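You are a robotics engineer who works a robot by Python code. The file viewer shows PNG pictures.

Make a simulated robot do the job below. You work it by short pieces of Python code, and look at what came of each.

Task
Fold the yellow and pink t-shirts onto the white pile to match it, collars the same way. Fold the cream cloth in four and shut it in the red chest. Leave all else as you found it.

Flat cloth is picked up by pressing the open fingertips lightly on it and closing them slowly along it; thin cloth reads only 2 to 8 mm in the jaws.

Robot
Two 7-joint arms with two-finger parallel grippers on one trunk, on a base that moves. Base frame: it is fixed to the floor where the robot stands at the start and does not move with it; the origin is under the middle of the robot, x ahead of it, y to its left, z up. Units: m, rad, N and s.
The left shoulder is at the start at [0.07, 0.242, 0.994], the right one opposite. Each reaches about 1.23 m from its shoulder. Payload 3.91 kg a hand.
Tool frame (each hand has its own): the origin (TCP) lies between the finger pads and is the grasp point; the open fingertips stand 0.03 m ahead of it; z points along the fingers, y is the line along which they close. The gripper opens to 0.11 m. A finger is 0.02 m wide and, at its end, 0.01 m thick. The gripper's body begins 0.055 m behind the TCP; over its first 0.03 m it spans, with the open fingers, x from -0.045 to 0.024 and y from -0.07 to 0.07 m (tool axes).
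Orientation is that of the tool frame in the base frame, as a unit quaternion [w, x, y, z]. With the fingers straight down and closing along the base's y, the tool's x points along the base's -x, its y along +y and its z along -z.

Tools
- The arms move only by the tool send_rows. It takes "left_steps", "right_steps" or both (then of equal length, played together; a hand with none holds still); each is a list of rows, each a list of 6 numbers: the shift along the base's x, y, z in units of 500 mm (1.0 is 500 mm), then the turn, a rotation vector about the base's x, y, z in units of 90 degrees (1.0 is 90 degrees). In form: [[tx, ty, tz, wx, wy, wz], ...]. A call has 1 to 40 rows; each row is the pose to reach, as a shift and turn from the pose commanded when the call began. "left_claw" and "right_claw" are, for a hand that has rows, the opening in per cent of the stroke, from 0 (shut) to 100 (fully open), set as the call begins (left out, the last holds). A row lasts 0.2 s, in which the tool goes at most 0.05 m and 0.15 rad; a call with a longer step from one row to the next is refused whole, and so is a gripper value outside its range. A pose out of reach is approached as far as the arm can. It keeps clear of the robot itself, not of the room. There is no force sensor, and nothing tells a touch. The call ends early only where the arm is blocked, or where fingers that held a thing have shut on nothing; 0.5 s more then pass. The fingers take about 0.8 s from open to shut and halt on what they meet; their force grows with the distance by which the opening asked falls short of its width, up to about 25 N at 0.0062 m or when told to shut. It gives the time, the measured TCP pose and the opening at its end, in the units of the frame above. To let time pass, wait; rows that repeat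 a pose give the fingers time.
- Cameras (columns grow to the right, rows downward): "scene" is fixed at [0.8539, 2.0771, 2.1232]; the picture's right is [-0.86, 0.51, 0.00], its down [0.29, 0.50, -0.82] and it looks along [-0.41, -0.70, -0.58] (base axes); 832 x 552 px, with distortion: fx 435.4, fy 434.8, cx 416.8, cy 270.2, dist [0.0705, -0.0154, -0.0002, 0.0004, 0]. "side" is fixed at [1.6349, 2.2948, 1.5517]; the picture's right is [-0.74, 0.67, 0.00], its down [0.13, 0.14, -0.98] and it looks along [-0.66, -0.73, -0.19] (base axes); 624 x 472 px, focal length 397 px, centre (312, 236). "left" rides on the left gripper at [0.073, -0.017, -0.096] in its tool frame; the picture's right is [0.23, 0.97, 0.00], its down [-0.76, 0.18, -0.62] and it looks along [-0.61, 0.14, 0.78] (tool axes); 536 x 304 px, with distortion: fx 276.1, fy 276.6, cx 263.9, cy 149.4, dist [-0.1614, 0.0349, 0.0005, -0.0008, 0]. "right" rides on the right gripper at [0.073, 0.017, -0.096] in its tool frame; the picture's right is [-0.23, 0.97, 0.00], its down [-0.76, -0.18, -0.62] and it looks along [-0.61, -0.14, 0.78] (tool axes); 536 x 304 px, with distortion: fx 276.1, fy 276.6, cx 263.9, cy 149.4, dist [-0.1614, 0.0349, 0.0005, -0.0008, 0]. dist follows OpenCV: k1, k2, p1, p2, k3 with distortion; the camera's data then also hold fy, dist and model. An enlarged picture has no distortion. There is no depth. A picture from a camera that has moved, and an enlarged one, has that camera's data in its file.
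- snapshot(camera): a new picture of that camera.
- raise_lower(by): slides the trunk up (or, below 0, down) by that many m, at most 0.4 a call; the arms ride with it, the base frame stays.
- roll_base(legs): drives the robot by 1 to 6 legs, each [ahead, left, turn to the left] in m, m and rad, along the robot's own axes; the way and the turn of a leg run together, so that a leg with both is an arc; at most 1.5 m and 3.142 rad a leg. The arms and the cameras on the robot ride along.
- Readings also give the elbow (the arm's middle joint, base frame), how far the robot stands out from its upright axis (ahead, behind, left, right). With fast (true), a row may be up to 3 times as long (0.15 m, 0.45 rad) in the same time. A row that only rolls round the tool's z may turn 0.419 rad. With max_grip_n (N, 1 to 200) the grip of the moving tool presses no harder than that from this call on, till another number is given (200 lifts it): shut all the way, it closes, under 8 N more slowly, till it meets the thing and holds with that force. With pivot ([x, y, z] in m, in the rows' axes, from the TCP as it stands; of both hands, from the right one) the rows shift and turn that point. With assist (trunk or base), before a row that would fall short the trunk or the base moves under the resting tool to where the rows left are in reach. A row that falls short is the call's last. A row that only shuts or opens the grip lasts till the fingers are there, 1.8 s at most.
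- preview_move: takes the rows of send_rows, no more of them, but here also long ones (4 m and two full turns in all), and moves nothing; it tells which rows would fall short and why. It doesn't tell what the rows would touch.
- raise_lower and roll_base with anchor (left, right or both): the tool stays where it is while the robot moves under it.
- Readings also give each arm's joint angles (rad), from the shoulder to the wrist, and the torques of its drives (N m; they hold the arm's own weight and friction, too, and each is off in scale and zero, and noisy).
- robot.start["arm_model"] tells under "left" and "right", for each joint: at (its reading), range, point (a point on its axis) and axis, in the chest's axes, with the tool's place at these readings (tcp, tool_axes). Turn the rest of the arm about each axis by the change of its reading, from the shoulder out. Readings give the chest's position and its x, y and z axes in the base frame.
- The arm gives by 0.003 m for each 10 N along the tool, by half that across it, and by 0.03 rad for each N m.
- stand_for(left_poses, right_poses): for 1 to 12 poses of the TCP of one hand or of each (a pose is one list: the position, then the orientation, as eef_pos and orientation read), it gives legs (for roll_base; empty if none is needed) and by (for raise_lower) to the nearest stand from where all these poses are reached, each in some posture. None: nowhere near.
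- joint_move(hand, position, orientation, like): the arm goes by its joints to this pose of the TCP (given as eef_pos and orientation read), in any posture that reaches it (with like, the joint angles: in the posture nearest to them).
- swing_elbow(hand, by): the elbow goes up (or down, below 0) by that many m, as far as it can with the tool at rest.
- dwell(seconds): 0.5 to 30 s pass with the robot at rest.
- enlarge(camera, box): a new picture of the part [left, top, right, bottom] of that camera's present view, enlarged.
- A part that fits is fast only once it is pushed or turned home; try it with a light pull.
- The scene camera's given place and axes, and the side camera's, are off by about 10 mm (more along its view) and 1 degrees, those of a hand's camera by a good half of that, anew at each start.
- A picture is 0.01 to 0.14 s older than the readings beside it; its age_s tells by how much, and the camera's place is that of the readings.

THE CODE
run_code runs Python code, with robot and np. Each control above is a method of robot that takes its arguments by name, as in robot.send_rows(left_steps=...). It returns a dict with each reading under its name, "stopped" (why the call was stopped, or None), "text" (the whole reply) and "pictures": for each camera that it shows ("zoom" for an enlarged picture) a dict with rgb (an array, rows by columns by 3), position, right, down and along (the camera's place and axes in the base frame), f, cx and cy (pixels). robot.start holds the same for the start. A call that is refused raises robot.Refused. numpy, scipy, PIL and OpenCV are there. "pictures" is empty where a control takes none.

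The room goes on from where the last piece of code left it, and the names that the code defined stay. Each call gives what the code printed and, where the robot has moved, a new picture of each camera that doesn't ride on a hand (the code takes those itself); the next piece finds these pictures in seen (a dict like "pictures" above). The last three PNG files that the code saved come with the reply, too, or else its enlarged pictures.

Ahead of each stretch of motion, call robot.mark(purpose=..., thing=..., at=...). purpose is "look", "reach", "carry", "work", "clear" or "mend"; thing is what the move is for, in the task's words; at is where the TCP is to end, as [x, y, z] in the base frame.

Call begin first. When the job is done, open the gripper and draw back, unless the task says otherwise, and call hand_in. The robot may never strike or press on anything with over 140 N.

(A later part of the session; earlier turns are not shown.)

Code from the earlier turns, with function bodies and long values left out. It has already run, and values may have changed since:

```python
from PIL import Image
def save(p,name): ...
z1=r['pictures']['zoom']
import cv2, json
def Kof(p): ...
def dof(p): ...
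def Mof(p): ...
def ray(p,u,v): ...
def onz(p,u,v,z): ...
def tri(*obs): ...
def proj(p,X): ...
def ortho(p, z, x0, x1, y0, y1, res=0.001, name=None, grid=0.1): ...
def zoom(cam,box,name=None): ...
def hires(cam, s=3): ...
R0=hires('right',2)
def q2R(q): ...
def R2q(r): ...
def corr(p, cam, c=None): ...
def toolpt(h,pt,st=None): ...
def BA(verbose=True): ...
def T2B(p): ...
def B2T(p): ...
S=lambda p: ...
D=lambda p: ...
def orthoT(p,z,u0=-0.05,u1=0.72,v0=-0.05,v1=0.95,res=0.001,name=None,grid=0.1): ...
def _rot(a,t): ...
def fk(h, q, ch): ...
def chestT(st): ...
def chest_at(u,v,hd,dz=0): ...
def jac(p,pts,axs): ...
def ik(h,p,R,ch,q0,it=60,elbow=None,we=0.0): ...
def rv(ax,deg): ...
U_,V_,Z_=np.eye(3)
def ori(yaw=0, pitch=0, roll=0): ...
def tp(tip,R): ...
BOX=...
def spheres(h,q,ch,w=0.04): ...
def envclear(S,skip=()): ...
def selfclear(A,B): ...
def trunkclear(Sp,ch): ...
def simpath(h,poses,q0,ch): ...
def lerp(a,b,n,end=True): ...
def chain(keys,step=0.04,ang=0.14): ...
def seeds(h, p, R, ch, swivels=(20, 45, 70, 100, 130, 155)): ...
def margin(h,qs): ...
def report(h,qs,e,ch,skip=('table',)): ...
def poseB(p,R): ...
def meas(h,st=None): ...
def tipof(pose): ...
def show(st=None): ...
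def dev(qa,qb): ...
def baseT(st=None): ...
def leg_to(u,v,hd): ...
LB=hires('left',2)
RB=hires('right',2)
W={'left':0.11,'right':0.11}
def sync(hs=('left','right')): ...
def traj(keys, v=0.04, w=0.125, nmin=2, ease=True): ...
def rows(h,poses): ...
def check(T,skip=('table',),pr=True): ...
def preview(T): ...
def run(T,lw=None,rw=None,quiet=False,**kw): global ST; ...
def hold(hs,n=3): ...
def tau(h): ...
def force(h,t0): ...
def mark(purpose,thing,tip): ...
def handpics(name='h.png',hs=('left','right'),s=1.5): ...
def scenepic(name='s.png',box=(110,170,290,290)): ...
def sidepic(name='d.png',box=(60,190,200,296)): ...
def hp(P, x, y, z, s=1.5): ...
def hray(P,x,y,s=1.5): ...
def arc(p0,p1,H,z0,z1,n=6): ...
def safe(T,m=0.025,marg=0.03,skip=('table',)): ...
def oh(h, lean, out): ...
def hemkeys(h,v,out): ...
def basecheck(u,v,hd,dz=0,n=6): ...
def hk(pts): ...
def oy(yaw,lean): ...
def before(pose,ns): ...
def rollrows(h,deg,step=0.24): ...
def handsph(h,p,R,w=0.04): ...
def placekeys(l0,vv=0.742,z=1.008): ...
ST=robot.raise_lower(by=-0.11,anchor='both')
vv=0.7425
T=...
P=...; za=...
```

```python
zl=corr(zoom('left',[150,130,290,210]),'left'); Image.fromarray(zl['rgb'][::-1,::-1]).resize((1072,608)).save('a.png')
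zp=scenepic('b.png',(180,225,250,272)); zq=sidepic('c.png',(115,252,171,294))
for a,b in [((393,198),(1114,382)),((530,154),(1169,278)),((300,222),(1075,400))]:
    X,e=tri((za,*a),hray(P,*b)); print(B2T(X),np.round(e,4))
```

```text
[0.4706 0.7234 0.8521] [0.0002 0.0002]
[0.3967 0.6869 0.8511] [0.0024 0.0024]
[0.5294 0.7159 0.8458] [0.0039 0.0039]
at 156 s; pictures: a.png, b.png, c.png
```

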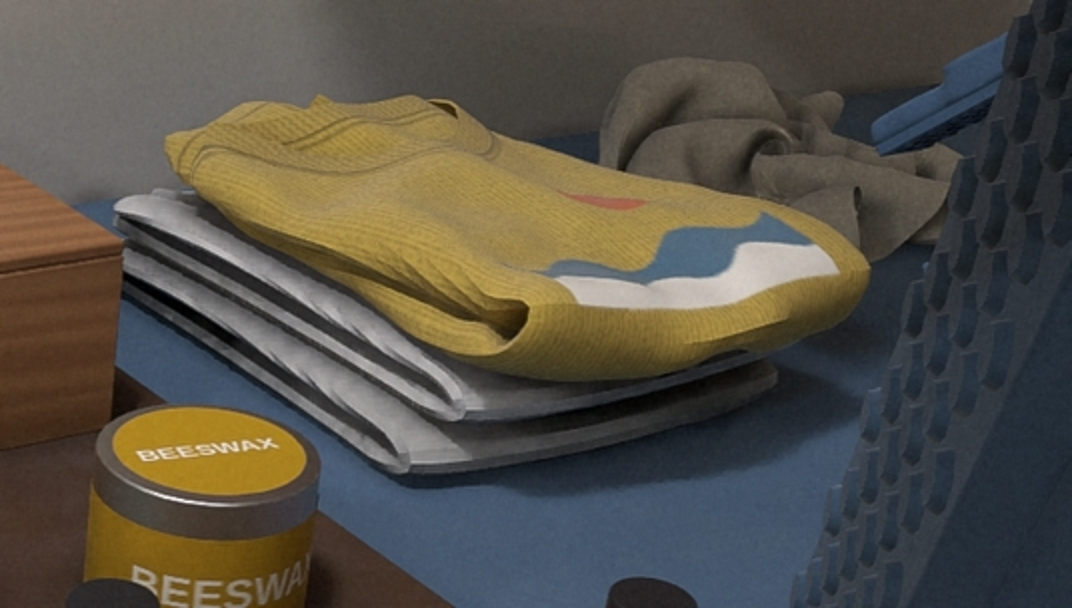

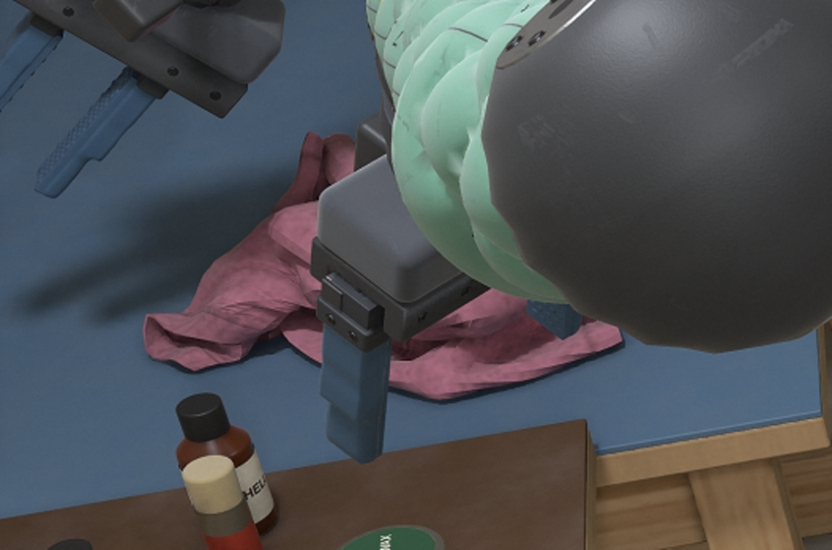

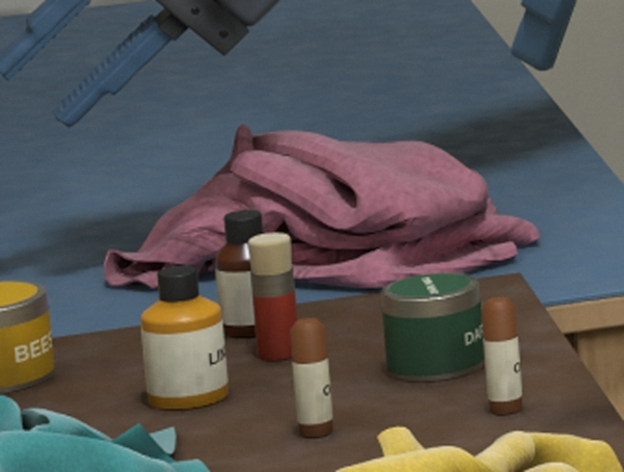

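```python
BOX['pile']=([0.39,0.655,0.78],[0.62,0.83,0.855])
oS=oy(0,36)
T=traj({'right':[tp([0.40,0.742,0.925],oy(-50,42)),tp([0.47,0.742,0.89],oy(0,42)),tp([0.575,0.742,0.872],oy(0,44))]},v=0.035,w=0.13); W['right']=0.04
safe(T,m=0.008,skip=('table',))
for z,l in((0.872,44),(0.85,40),(0.83,36)):
    p,R_=tp([0.578,0.742,z],oy(0,l)); S_=handsph('right',p,R_,0.1); print(z,l,envclear(S_[:5])['pile'],(p-0.19*R_[:,2]))
```

```text
right 18 rows err 0.000 marg 0.51 j2 shelf -0.016 pile 0.046 trunk 0.17 elbow v 0.45..0.56 z 1.01..1.18 q [ 1.15  0.11 -1.54  0.9   0.7  -0.66  0.79] handtable 0.117
arms apart 0.335 at row 0
NOT SAFE every row is in reach
0.872 44 0.041720137889140876 [0.4252 0.742  1.0303]
0.85 40 0.029733919269290157 [0.4366 0.742  1.0185]
0.83 36 0.01950053009451526 [0.4487 0.742  1.008 ]
at 156 s; pictures: scene, side
```

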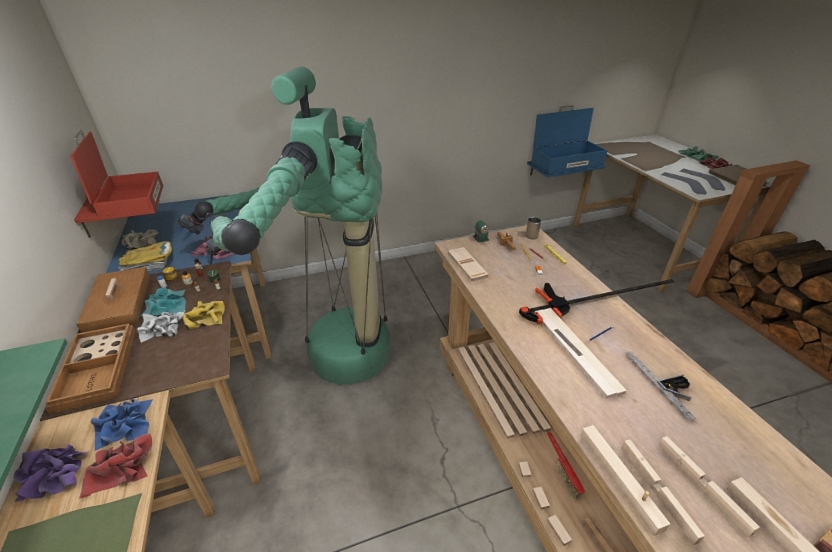

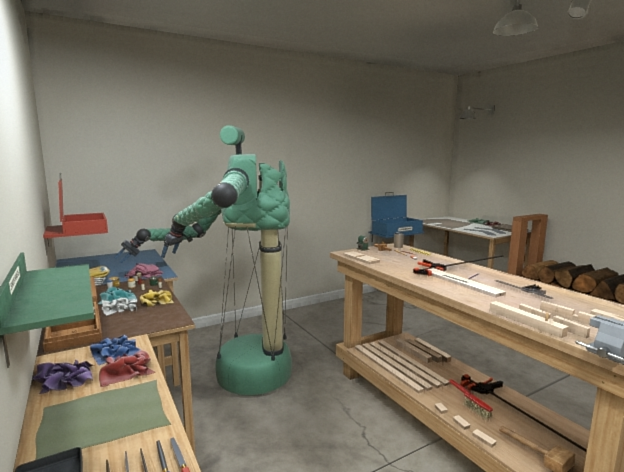

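```python
T=traj({'right':[tp([0.40,0.742,0.925],oy(-50,48)),tp([0.48,0.742,0.895],oy(0,54)),tp([0.570,0.742,0.878],oy(0,55)),tp([0.578,0.742,0.855],oy(0,48)),tp([0.580,0.742,0.838],oy(0,43))]},v=0.035,w=0.13); W['right']=0.04
if safe(T,m=0.004,skip=('table',)):
    mark('work','yellow t-shirt',[0.58,0.742,0.835]); run(T,rw=0.04)
    P=handpics(); za=scenepic('a.png',(110,225,200,290))
```

```text
right 19 rows err 0.000 marg 0.46 j2 shelf -0.001 pile 0.015 trunk 0.17 elbow v 0.44..0.58 z 1.01..1.19 q [ 1.17  0.06 -1.68  0.8   0.81 -0.57  0.81] handtable 0.085
arms apart 0.335 at row 0
NOT SAFE every row is in reach
at 156 s; pictures: scene, side
```

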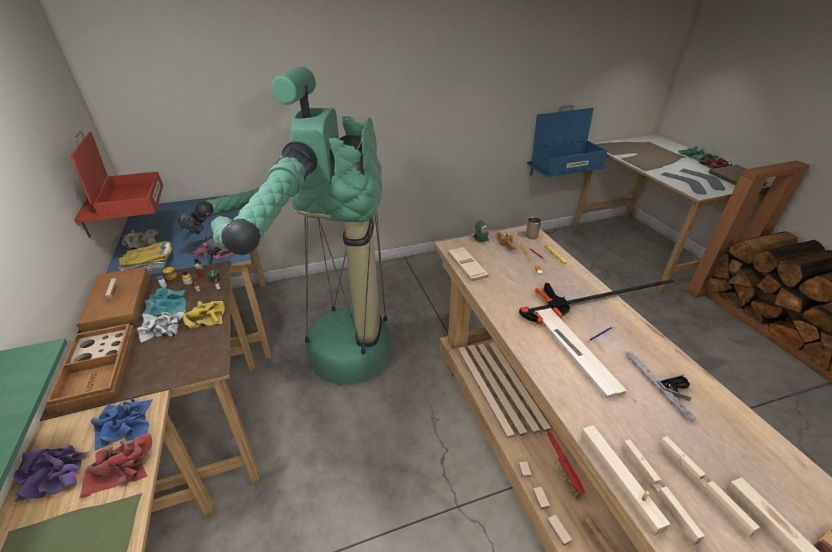

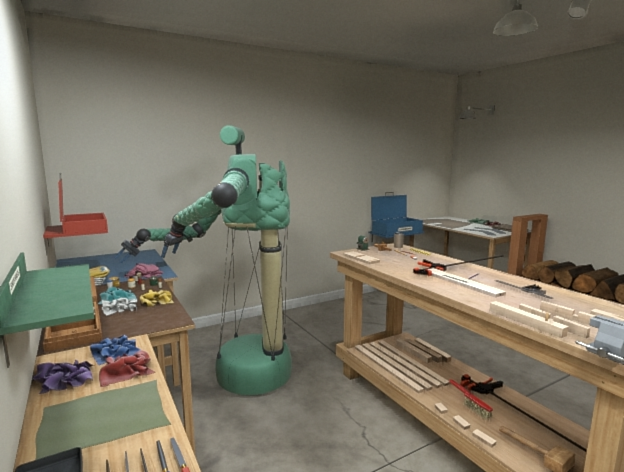

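```python
T=traj({'right':[tp([0.40,0.742,0.925],oy(-50,48)),tp([0.48,0.742,0.895],oy(0,54))]},v=0.035,w=0.135)
if safe(T,m=0.01,skip=('table',)):
    mark('work','yellow t-shirt',[0.58,0.742,0.835]); run(T,rw=0.04)
    ez=ST['right_elbow'][2]; ST=robot.swing_elbow(hand='right',by=0.97-ez); show()
    T=traj({'right':[tp([0.570,0.742,0.878],oy(0,55)),tp([0.578,0.742,0.855],oy(0,48)),tp([0.580,0.742,0.838],oy(0,43))]},v=0.025,w=0.1)
    if safe(T,m=0.008,skip=('table',)):
        t0=tau('right'); run(T)
    P=handpics(); za=scenepic('a.png',(110,225,200,290))
```

```text
right 14 rows err 0.000 marg 0.73 j2 shelf 0.027 pink 0.062 trunk 0.17 elbow v 0.44..0.47 z 1.01..1.16 q [ 1.09  0.33 -1.55  1.34  0.26 -0.74  1.2 ] handtable 0.111
arms apart 0.335 at row 0
t 158.9 stopped None
  left tip [0.1005 1.1768 1.0005] z [ 0.29 -0.3  -0.91] w 0.0898 elbow [-0.09  1.7   1.38] q [0.78, 1.564, -1.365, 2.52, 0.756, -0.904, 0.75]
  right tip [0.4794 0.7418 0.8951] z [ 0.81 -0.   -0.59] w 0.0398 elbow [-0.1   0.46  1.16] q [1.093, 0.332, -1.559, 1.351, 0.262, -0.742, 1.201]
   dev right [-0.6 -0.1  0.2] mm 0.003 rad w 0.0398
t 161.1 stopped None
  left tip [0.1005 1.1765 1.0005] z [ 0.29 -0.3  -0.91] w 0.0898 elbow [-0.08  1.7   1.38] q [0.782, 1.56, -1.363, 2.52, 0.757, -0.909, 0.75]
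  right tip [0.4794 0.7421 0.8946] z [ 0.81  0.   -0.59] w 0.0398 elbow [-0.19  0.62  0.97] q [0.588, 0.087, -0.682, 1.347, 0.12, -0.859, 0.372]
right 8 rows err 0.000 marg 0.32 j2 shelf 0.009 pile 0.016 trunk 0.10 elbow v 0.62..0.67 z 0.98..1.06 q [ 0.83 -0.08 -0.7   0.8   0.28 -0.79  0.25] handtable 0.085
arms apart 0.332 at row 7
t 163.2 stopped None
  left tip [0.1003 1.1768 1.0006] z [ 0.29 -0.3  -0.91] w 0.0898 elbow [-0.08  1.7   1.38] q [0.782, 1.56, -1.363, 2.522, 0.756, -0.909, 0.752]
  right tip [0.5794 0.7415 0.838 ] z [ 0.68 -0.   -0.73] w 0.0398 elbow [-0.07  0.67  1.06] q [0.82, -0.079, -0.689, 0.812, 0.269, -0.792, 0.246]
   dev right [-0.6 -0.5 -0. ] mm 0.005 rad w 0.0398
at 163 s; pictures: scene, side, h.png, a.png
```

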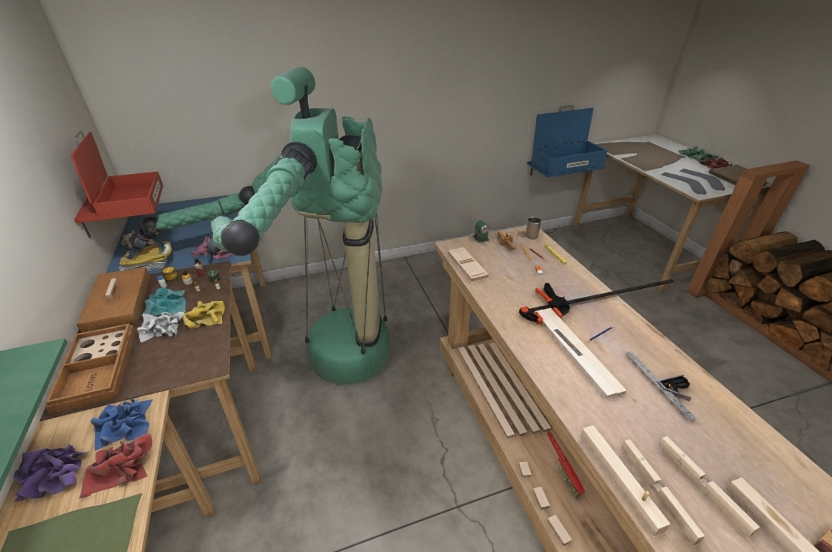

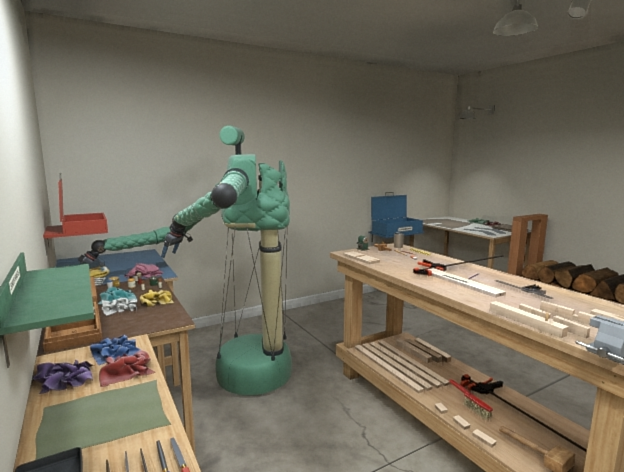

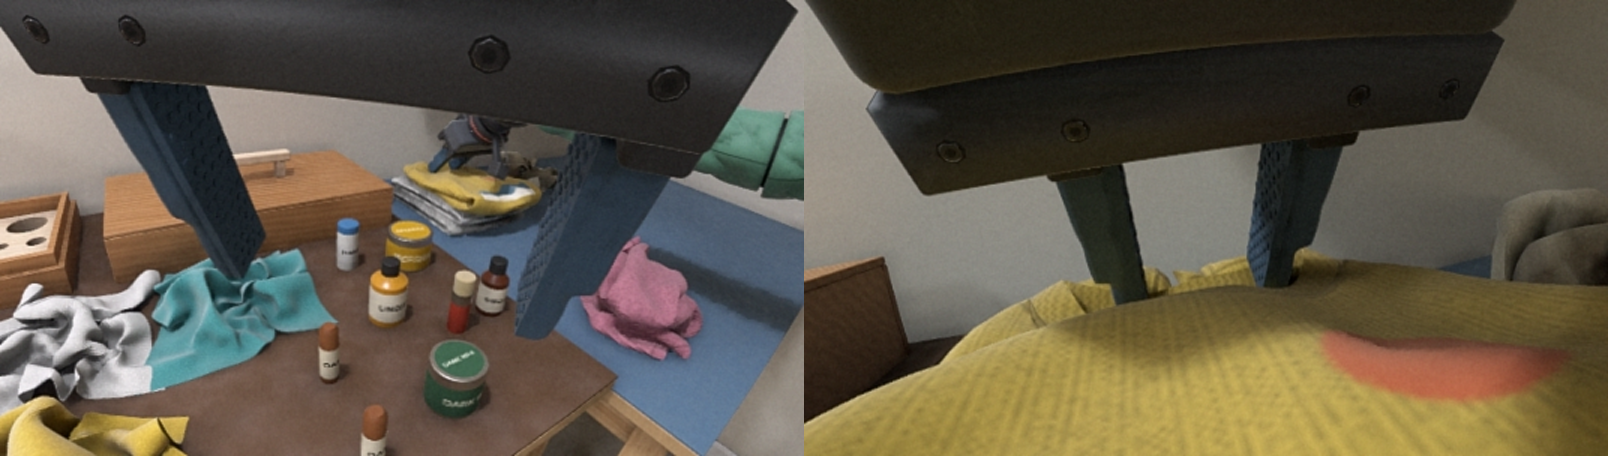

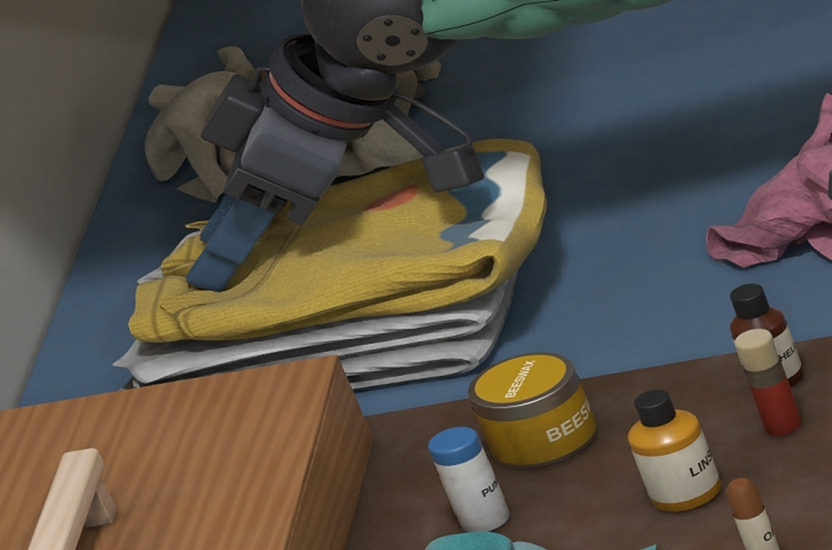

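```python
t0=tau('right')
run(traj({'right':[tp([0.582,0.742,0.831],oy(0,42))]},v=0.005,nmin=2),quiet=True); print(force('right',t0))
run(hold(['right'],3),rw=0.074,quiet=True)
T=traj({'right':[tp([0.574,0.742,0.86],oy(0,50)),tp([0.54,0.742,0.885],oy(0,56)),tp([0.42,0.735,0.915],oy(0,48)),tp([0.27,0.70,0.96],oy(0,20))]},v=0.04,w=0.12)
if safe(T,m=0.006,skip=('table',)):
    mark('clear','yellow t-shirt',[0.27,0.70,0.96]); run(T)
    P=handpics(); za=scenepic('a.png',(110,225,200,290))
    zl=corr(zoom('left',[150,130,290,210]),'left'); Image.fromarray(zl['rgb'][::-1,::-1]).resize((1072,608)).save('b.png')
```

```text
dev right [-1.4 -0.3  3.4] mm 0.008 rad w 0.0396
[3.6938 0.6634 5.89  ]
   dev right [-0.2  1.3  3. ] mm 0.004 rad w 0.0725
right 12 rows err 0.000 marg 0.28 j6 shelf 0.015 pile 0.015 trunk 0.10 elbow v 0.54..0.67 z 0.96..1.06 q [ 0.55  0.26 -0.63  1.79  0.45 -1.73  0.36] handtable 0.084
arms apart 0.333 at row 0
t 168.2 stopped None
  left tip [0.1005 1.1769 1.0005] z [ 0.29 -0.3  -0.91] w 0.0898 elbow [-0.08  1.7   1.38] q [0.782, 1.562, -1.363, 2.519, 0.761, -0.904, 0.747]
  right tip [0.2695 0.6999 0.9602] z [ 0.35  0.   -0.94] w 0.0736 elbow [-0.24  0.54  0.97] q [0.548, 0.26, -0.637, 1.796, 0.438, -1.721, 0.367]
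   dev right [-0.6 -0.1  0.1] mm 0.005 rad w 0.0736
at 168 s; pictures: scene, side, h.png, a.png, b.png
```

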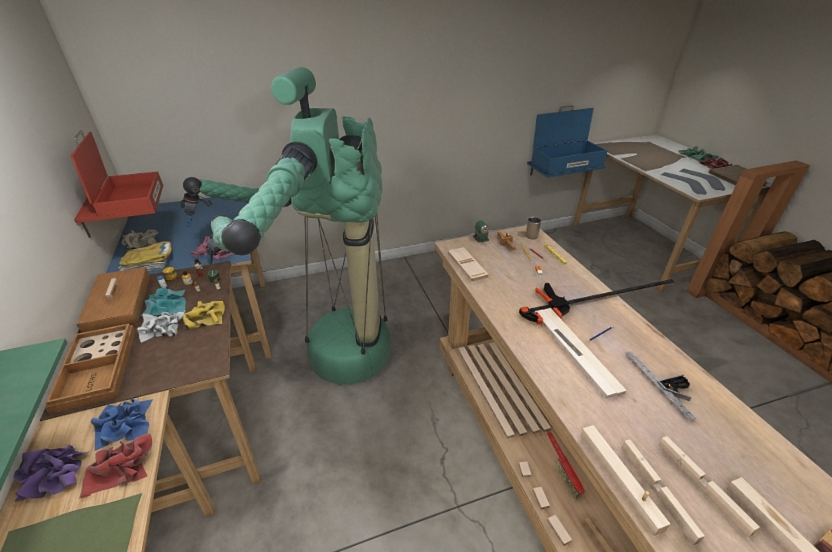

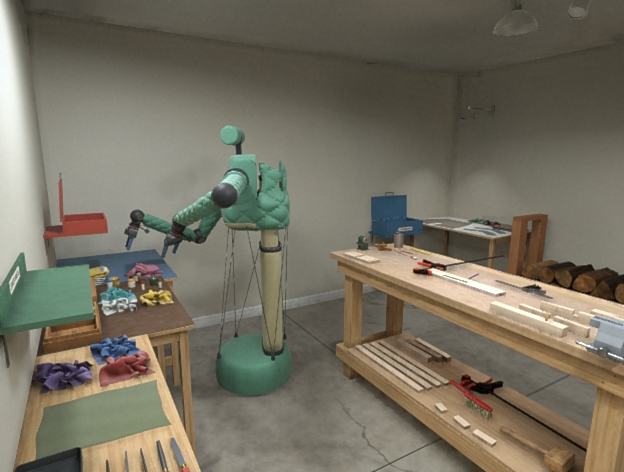

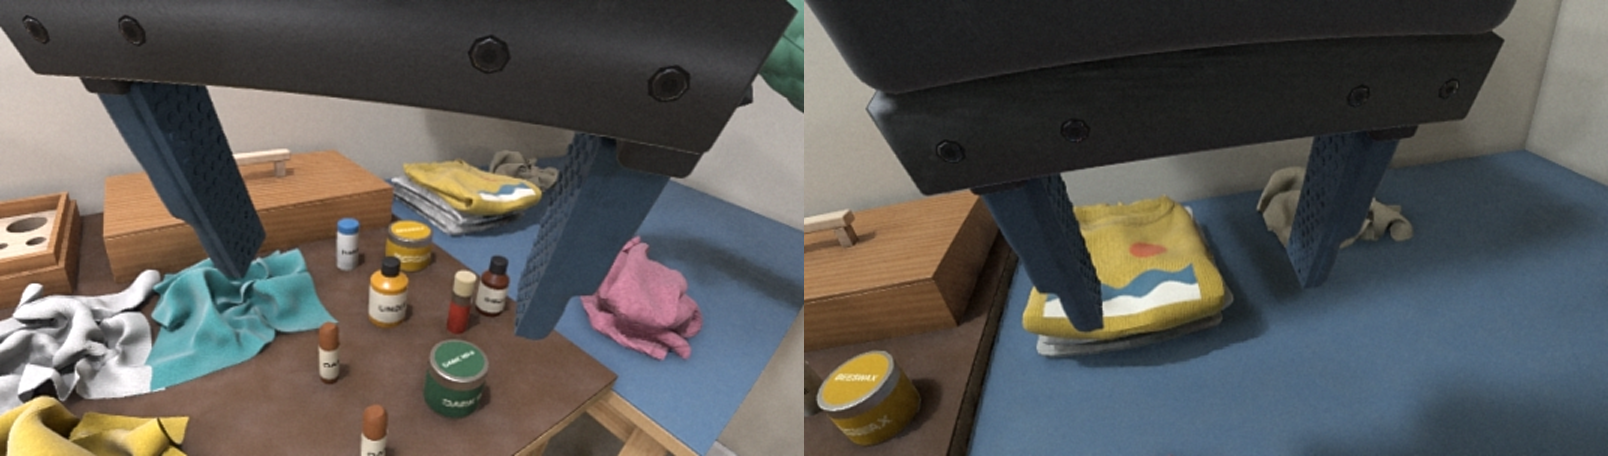

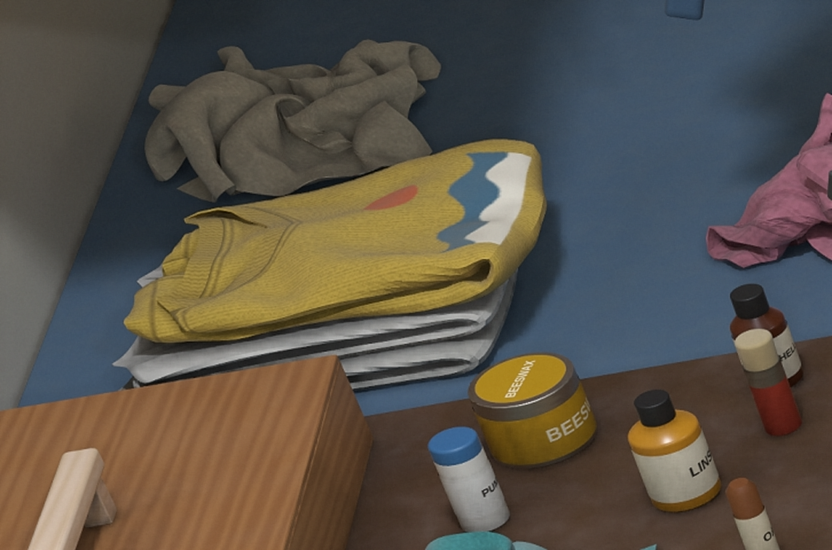

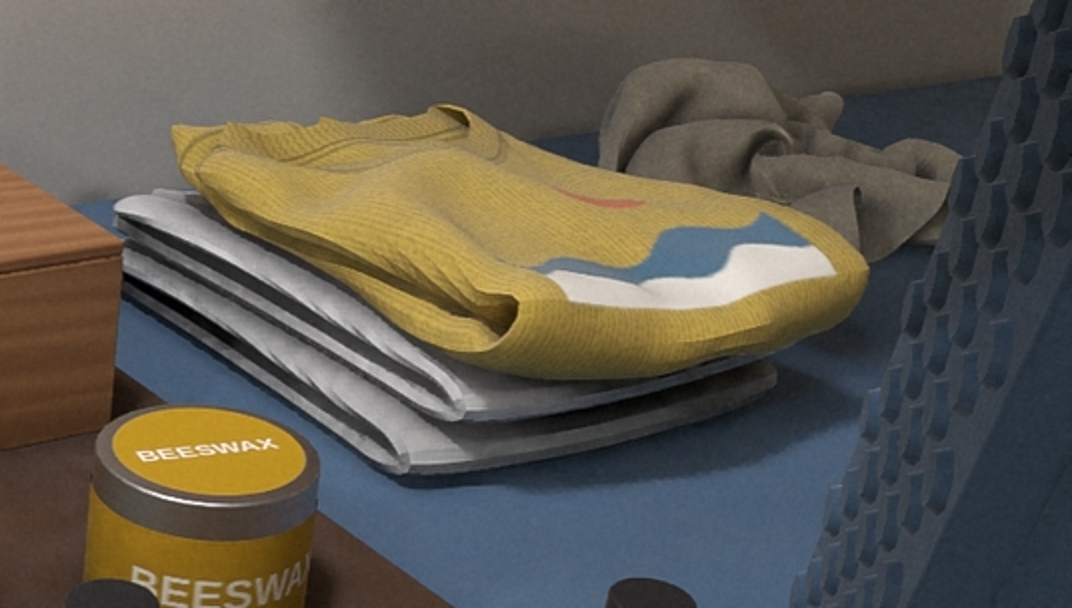

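```python
def crop(p,box,s,rot=0):
    im=p['rgb'][box[1]:box[3],box[0]:box[2]]; im=cv2.resize(im,None,fx=s,fy=s,interpolation=cv2.INTER_CUBIC)
    im=(255*(im/255.)**0.7).astype(np.uint8)
    return np.rot90(im,rot)
Image.fromarray(crop(LB,(890,40,1232,380),3,2)).save('a.png')
a=orthoT(corr(R0,'right'),0.81,0.03,0.35,0.58,0.9,0.0005,grid=0.05); b=orthoT(S(z1),0.81,0.03,0.35,0.58,0.9,0.0005,grid=0.05)
Image.fromarray(np.hstack([a,b])).save('b.png')
zl=corr(zoom('left',[50,50,170,155]),'left')
Image.fromarray(np.hstack([cv2.resize(zl['rgb'][::-1,::-1],(1072,608)),cv2.resize(crop(RB,(960,0,1232,280),2,2).copy(),(590,608))])).save('c.png')
```

```text
at 168 s; pictures: a.png, b.png, c.png
```

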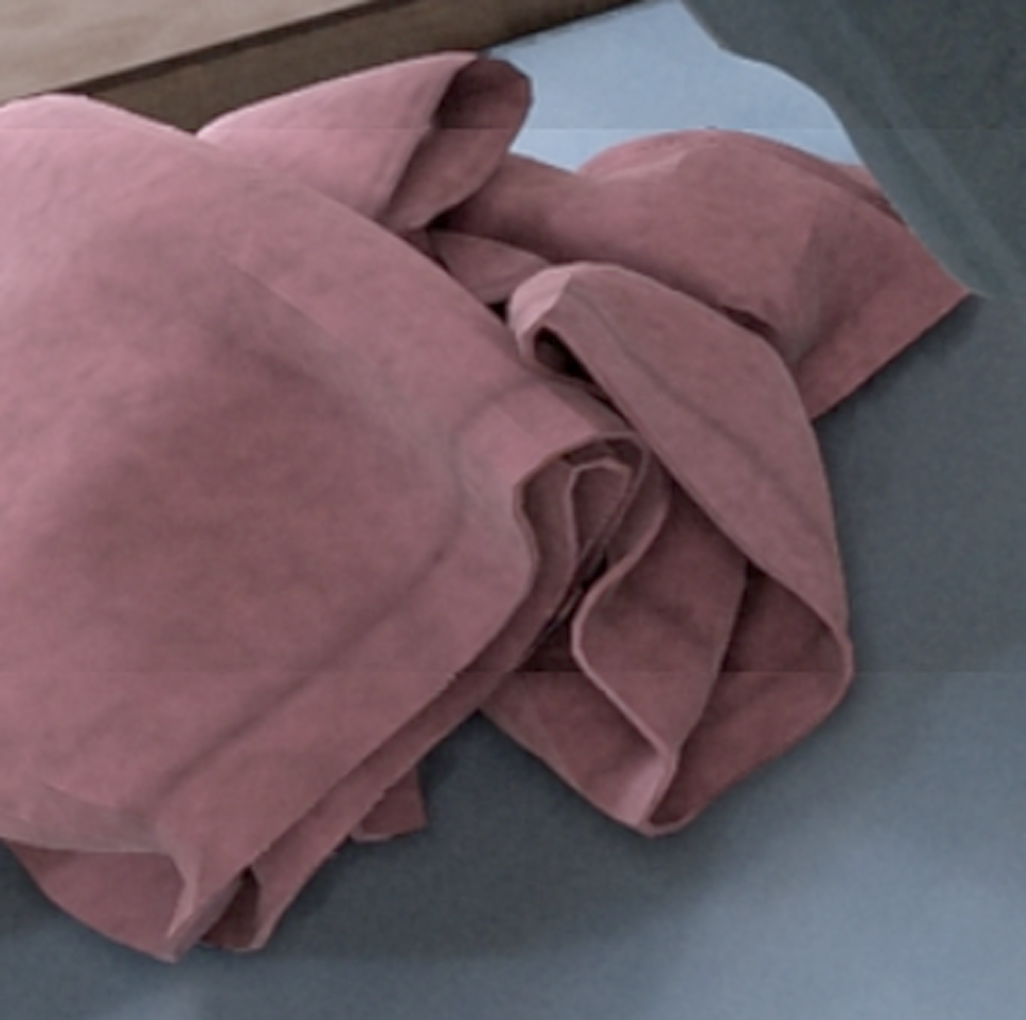

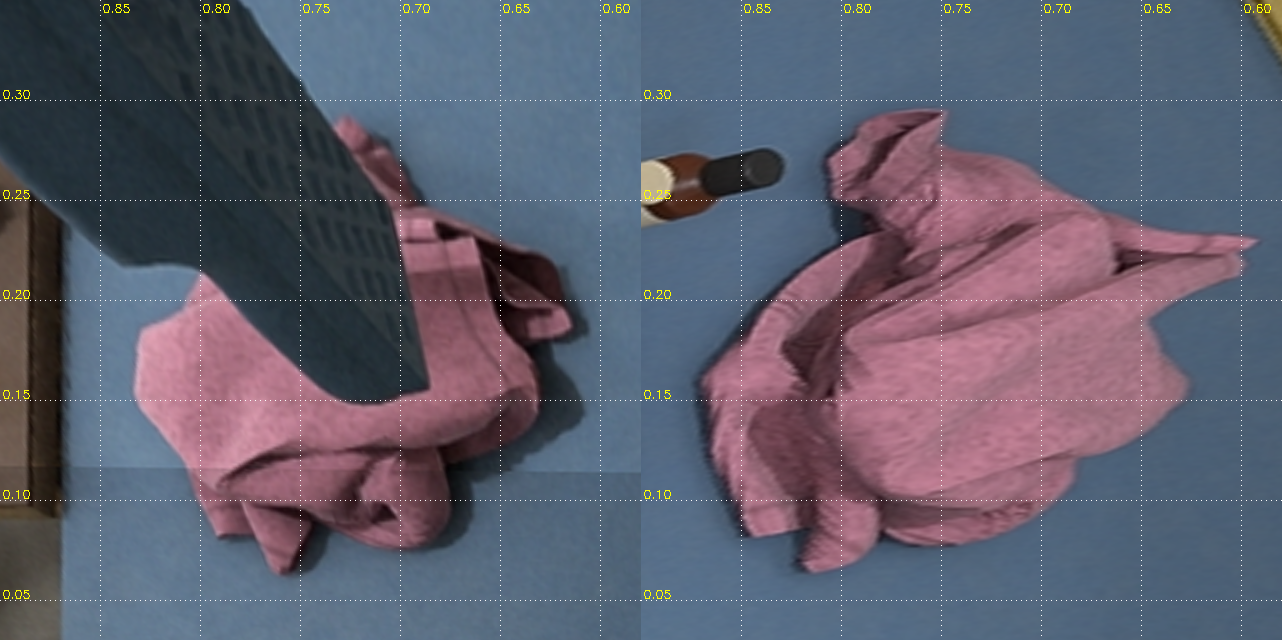

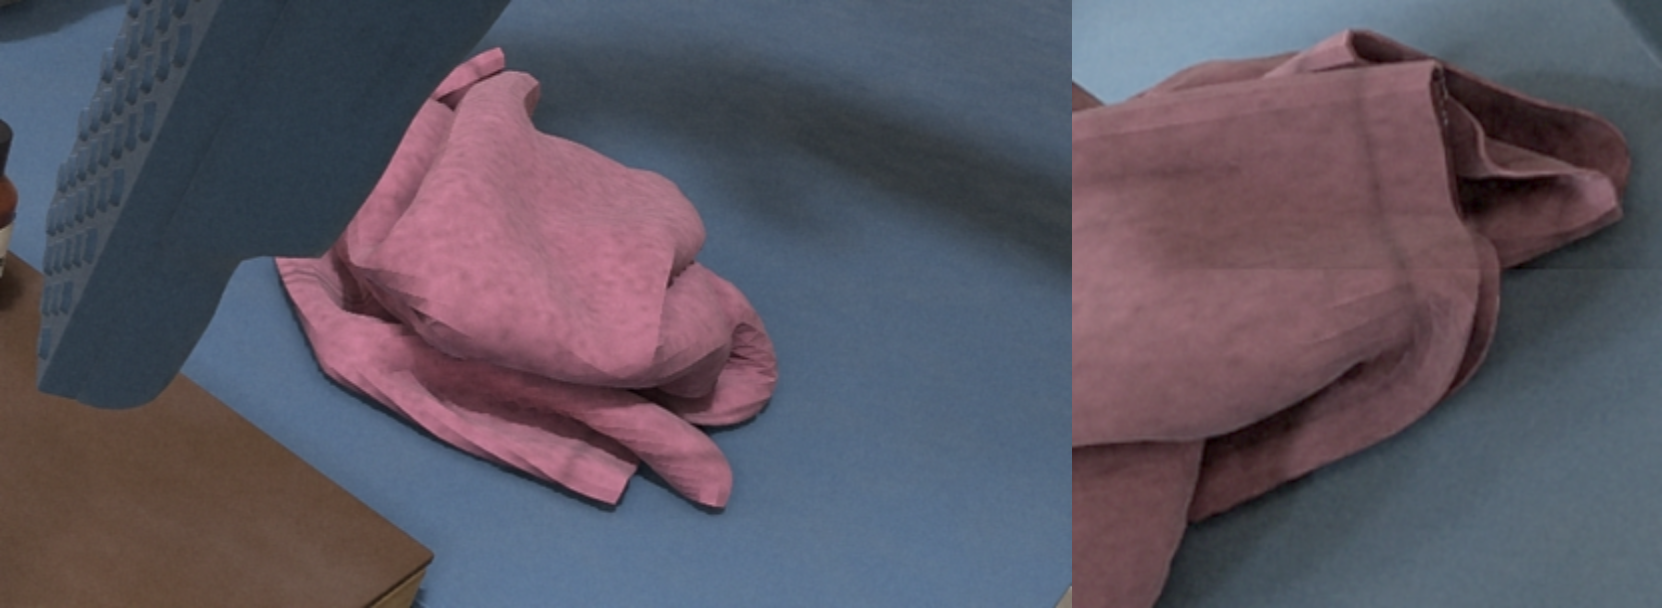

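```python
X,e=tri((corr(LB,'left'),1015.3,103.3),(corr(RB,'right'),979.5,192.5),(corr(R0,'right'),777,236)); print(B2T(X),e)
X2,e=tri((corr(LB,'left'),1232-668/3,380-760/3),(corr(RB,'right'),1232-(1605-1072)/2.17,280-175/2.17)); print(B2T(X2),e)
X3,e=tri((corr(LB,'left'),1232-575/3,380-630/3),(corr(RB,'right'),1232-(1480-1072)/2.17,280-165/2.17)); print(B2T(X3),e)
T=traj({'right':[tp([0.22,0.62,0.94],oy(45,15)),tp([0.19,0.595,0.875],oh('right',8,12))]},v=0.04,w=0.14); W['right']=0.045
if safe(T,m=0.01):
    mark('reach','pink t-shirt',[0.19,0.62,0.79]); run(T,rw=0.045)
    RH=hires('right',2); Image.fromarray(RH['rgb'][::-1,::-1]).save('a.png')
```

```text
[0.2103 0.6216 0.7944] [0.011479585862025282, 0.0075082955719588075, 0.017959550903426963]
[0.2063 0.6238 0.7944] [0.000114639270881304, 0.00011463927088133227]
[0.2042 0.6483 0.8068] [0.0015687550060280756, 0.0015687550060280845]
right 14 rows err 0.000 marg 0.28 j6 pink 0.076 shelf 0.091 trunk 0.13 elbow v 0.38..0.53 z 0.97..1.05 q [ 0.63  0.62 -0.85  1.72  1.01 -1.49 -1.17] handtable 0.133
arms apart 0.335 at row 13
t 171.4 stopped None
  left tip [0.1005 1.1767 1.0005] z [ 0.29 -0.3  -0.91] w 0.0898 elbow [-0.09  1.7   1.38] q [0.78, 1.564, -1.365, 2.517, 0.763, -0.899, 0.745]
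  right tip [0.189  0.5949 0.8755] z [ 0.13  0.21 -0.97] w 0.0446 elbow [-0.31  0.37  1.05] q [0.635, 0.625, -0.855, 1.728, 1.002, -1.489, -1.166]
   dev right [-1.  -0.1  0.5] mm 0.003 rad w 0.0446
at 171 s; pictures: scene, side, a.png
```

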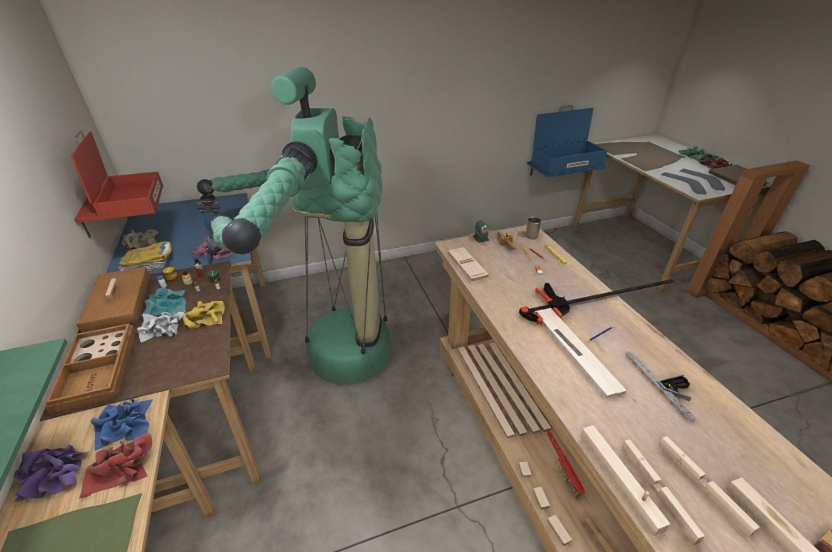

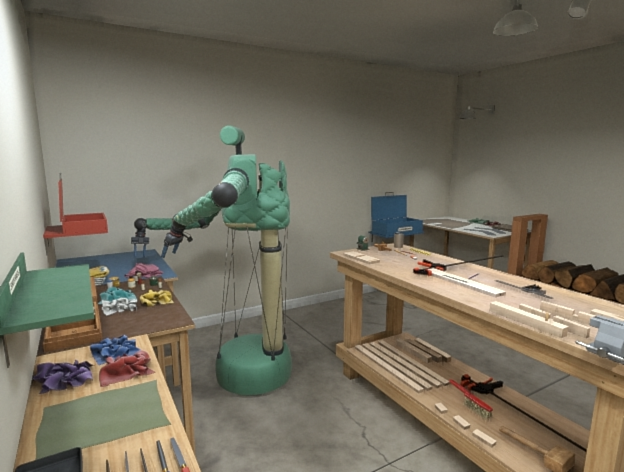

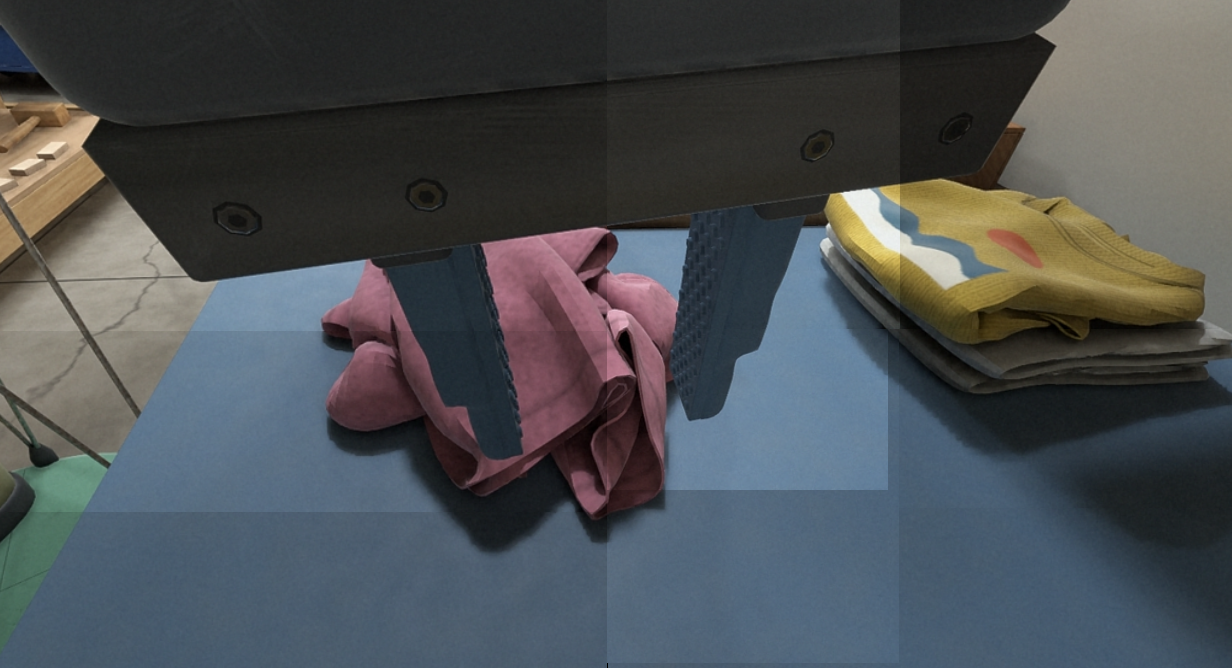

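```python
zr=corr(zoom('right',[235,45,350,140]),'right'); Image.fromarray((255*(zr['rgb'][::-1,::-1]/255.)**0.75).astype(np.uint8)).resize((1072,608),Image.BICUBIC).save('a.png')
RHc=corr(RH,'right'); LBc=corr(LB,'left')
for (x,y),(a,b) in [((595,517),(650,830)),((607,497),(668,760)),((663,482),(850,670)),((478,493),(170,955)),((590,445),(575,630))]:
    X,e=tri((RHc,1231-x,667-y),(LBc,1232-a/3,380-b/3)); print(B2T(X),np.round(e,4))
```

```text
[0.1995 0.6188 0.7866] [0.0014 0.0014]
[0.2054 0.6239 0.7924] [0.0016 0.0016]
[0.2324 0.6301 0.7859] [0.0003 0.0003]
[0.153  0.623  0.8073] [0.0012 0.0012]
[0.2024 0.6458 0.8031] [0.0033 0.0033]
at 171 s; pictures: a.png
```

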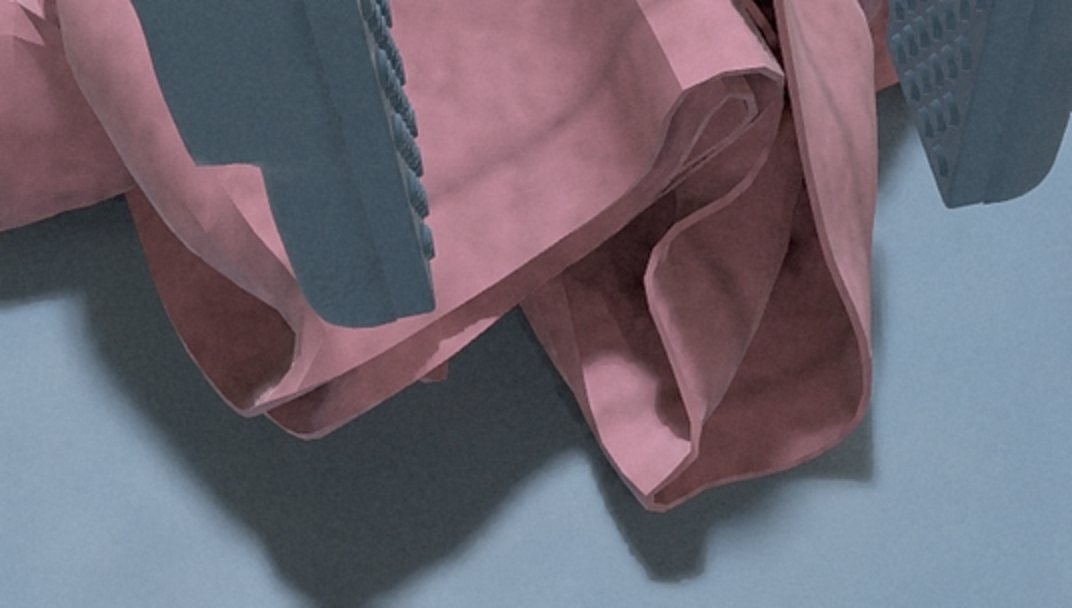

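```python
oA=oy(75,0)@rv(V_,0); oA=ori(75,10,0)
gA=np.array([0.155,0.6365])
T=traj({'right':[tp([gA[0]-0.002,gA[1]-0.012,0.835],oA),tp([*gA,0.792],oA)]},v=0.025); W['right']=0.048
if safe(T,m=0.01,skip=('table','pink')):
    run(T,rw=0.048,quiet=True); P0=handpics('h0.png',('right',))
    run(hold(['right'],5),rw=0,max_grip_n=25); P=handpics('h.png',('right',))
```

```text
right 7 rows err 0.000 marg 0.44 j6 shelf 0.165 pile 0.185 trunk 0.19 elbow v 0.38..0.41 z 1.01..1.05 q [ 0.55  0.56 -0.89  1.69  0.9  -1.52 -0.87] handtable 0.055
arms apart 0.335 at row 2
   dev right [-1.3  0.8  0.2] mm 0.005 rad w 0.0475
t 174.8 stopped None
  left tip [0.1004 1.1767 1.0006] z [ 0.29 -0.3  -0.91] w 0.0898 elbow [-0.09  1.7   1.38] q [0.782, 1.564, -1.363, 2.517, 0.763, -0.901, 0.745]
  right tip [0.1541 0.637  0.7922] z [ 0.04  0.17 -0.99] w 0.0047 elbow [-0.32  0.41  1.01] q [0.552, 0.562, -0.895, 1.689, 0.897, -1.513, -0.869]
   dev right [-0.8  0.6  0.3] mm 0.003 rad w 0.0047
at 175 s; pictures: scene, side, h0.png, h.png
```

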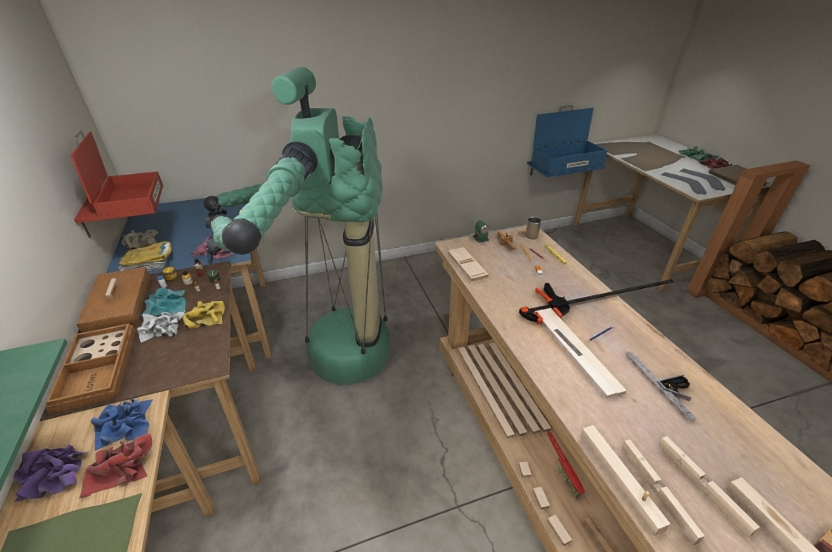

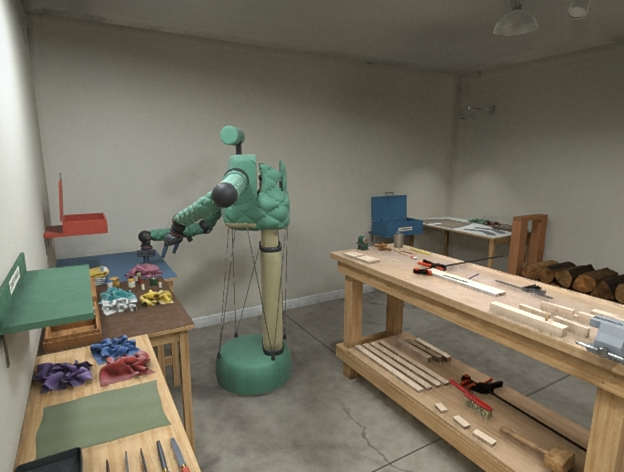

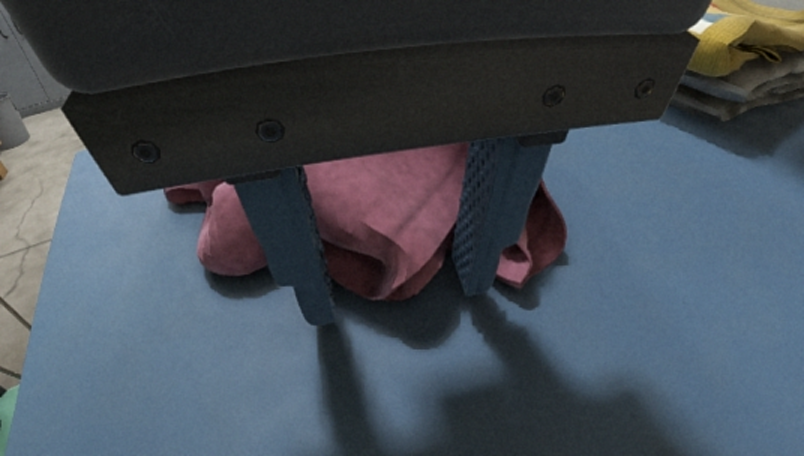

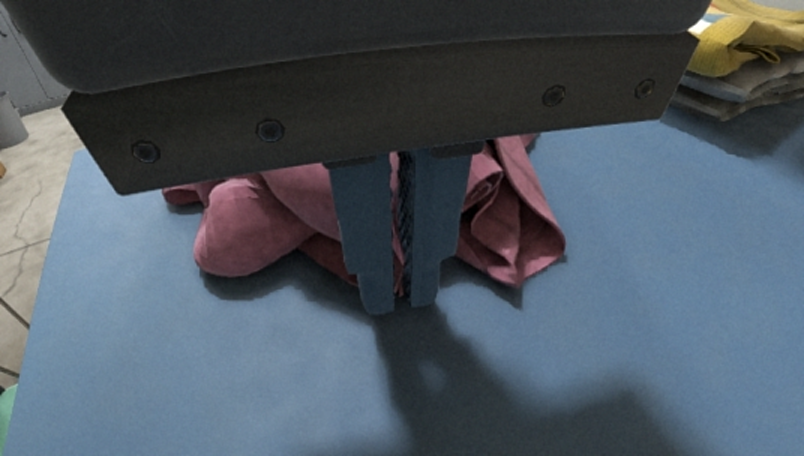

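```python
BOX['pink']=([0.1,0.68,0.78],[0.26,0.85,0.84])
kr=[tp([0.13,0.635,0.83],ori(75,10,0)),tp([0.06,0.635,0.85],rv(V_,-15)@ori(70,8,0)),tp([-0.02,0.635,0.85],rv(V_,-28)@ori(65,5,0))]
kl=[tp([0.15,1.0,1.0],ori(-75,20)),tp([0.21,0.80,0.97],ori(-85,12)),tp([0.225,0.66,0.92],ori(-90,5))]
T=traj({'left':kl,'right':kr},v=0.04,w=0.13); W.update(left=0.05,right=0.005)
if safe(T,m=0.015):
    mark('reach','pink t-shirt',[0.2,0.62,0.785]); run(T,lw=0.05)
    P=handpics(); za=scenepic('a.png',(180,205,270,275)); zb=sidepic('b.png',(110,235,190,295))
```

```text
left 16 rows err 0.010 marg 0.02 j4 shelf 0.094 pink 0.127 trunk 0.23 elbow v 1.18..1.70 z 1.18..1.36 q [ 1.12  0.35 -1.46  1.57  1.15 -1.44  0.  ] handtable 0.184
right 16 rows err 0.000 marg 0.26 j4 pink 0.036 shelf 0.186 trunk 0.19 elbow v 0.35..0.41 z 1.02..1.05 q [ 0.12  0.89 -0.76  2.25  0.46 -1.14 -0.5 ] handtable 0.060
arms apart 0.171 at row 11
NOT SAFE every row is in reach
at 175 s; pictures: scene, side
```

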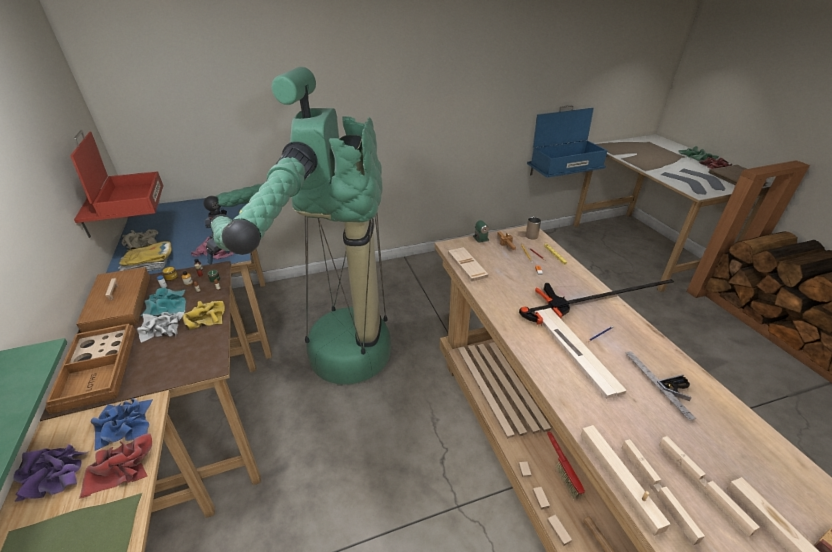

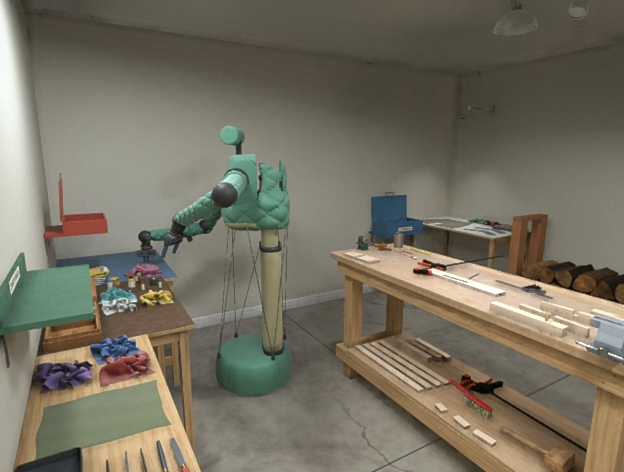

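```python
mark('reach','pink t-shirt',[0.2,0.62,0.785]); run(T,lw=0.05)
P=handpics(); za=scenepic('a.png',(180,205,270,275)); zb=sidepic('b.png',(110,235,190,295))
```

```text
t 179.2 stopped None
  left tip [0.2245 0.6604 0.9202] z [-0.   -0.09 -1.  ] w 0.05 elbow [0.18 1.18 1.18] q [1.119, 0.358, -1.449, 1.587, 1.141, -1.442, 0.002]
  right tip [-0.0212  0.6349  0.8497] z [ 0.5   0.08 -0.86] w 0.0045 elbow [-0.56  0.35  1.05] q [0.12, 0.888, -0.766, 2.257, 0.44, -1.143, -0.487]
   dev left [-0.4  0.5  0.2] mm 0.002 rad w 0.05
   dev right [-1.2 -0.2 -0.3] mm 0.007 rad w 0.0045
at 179 s; pictures: scene, side, h.png, a.png, b.png
```

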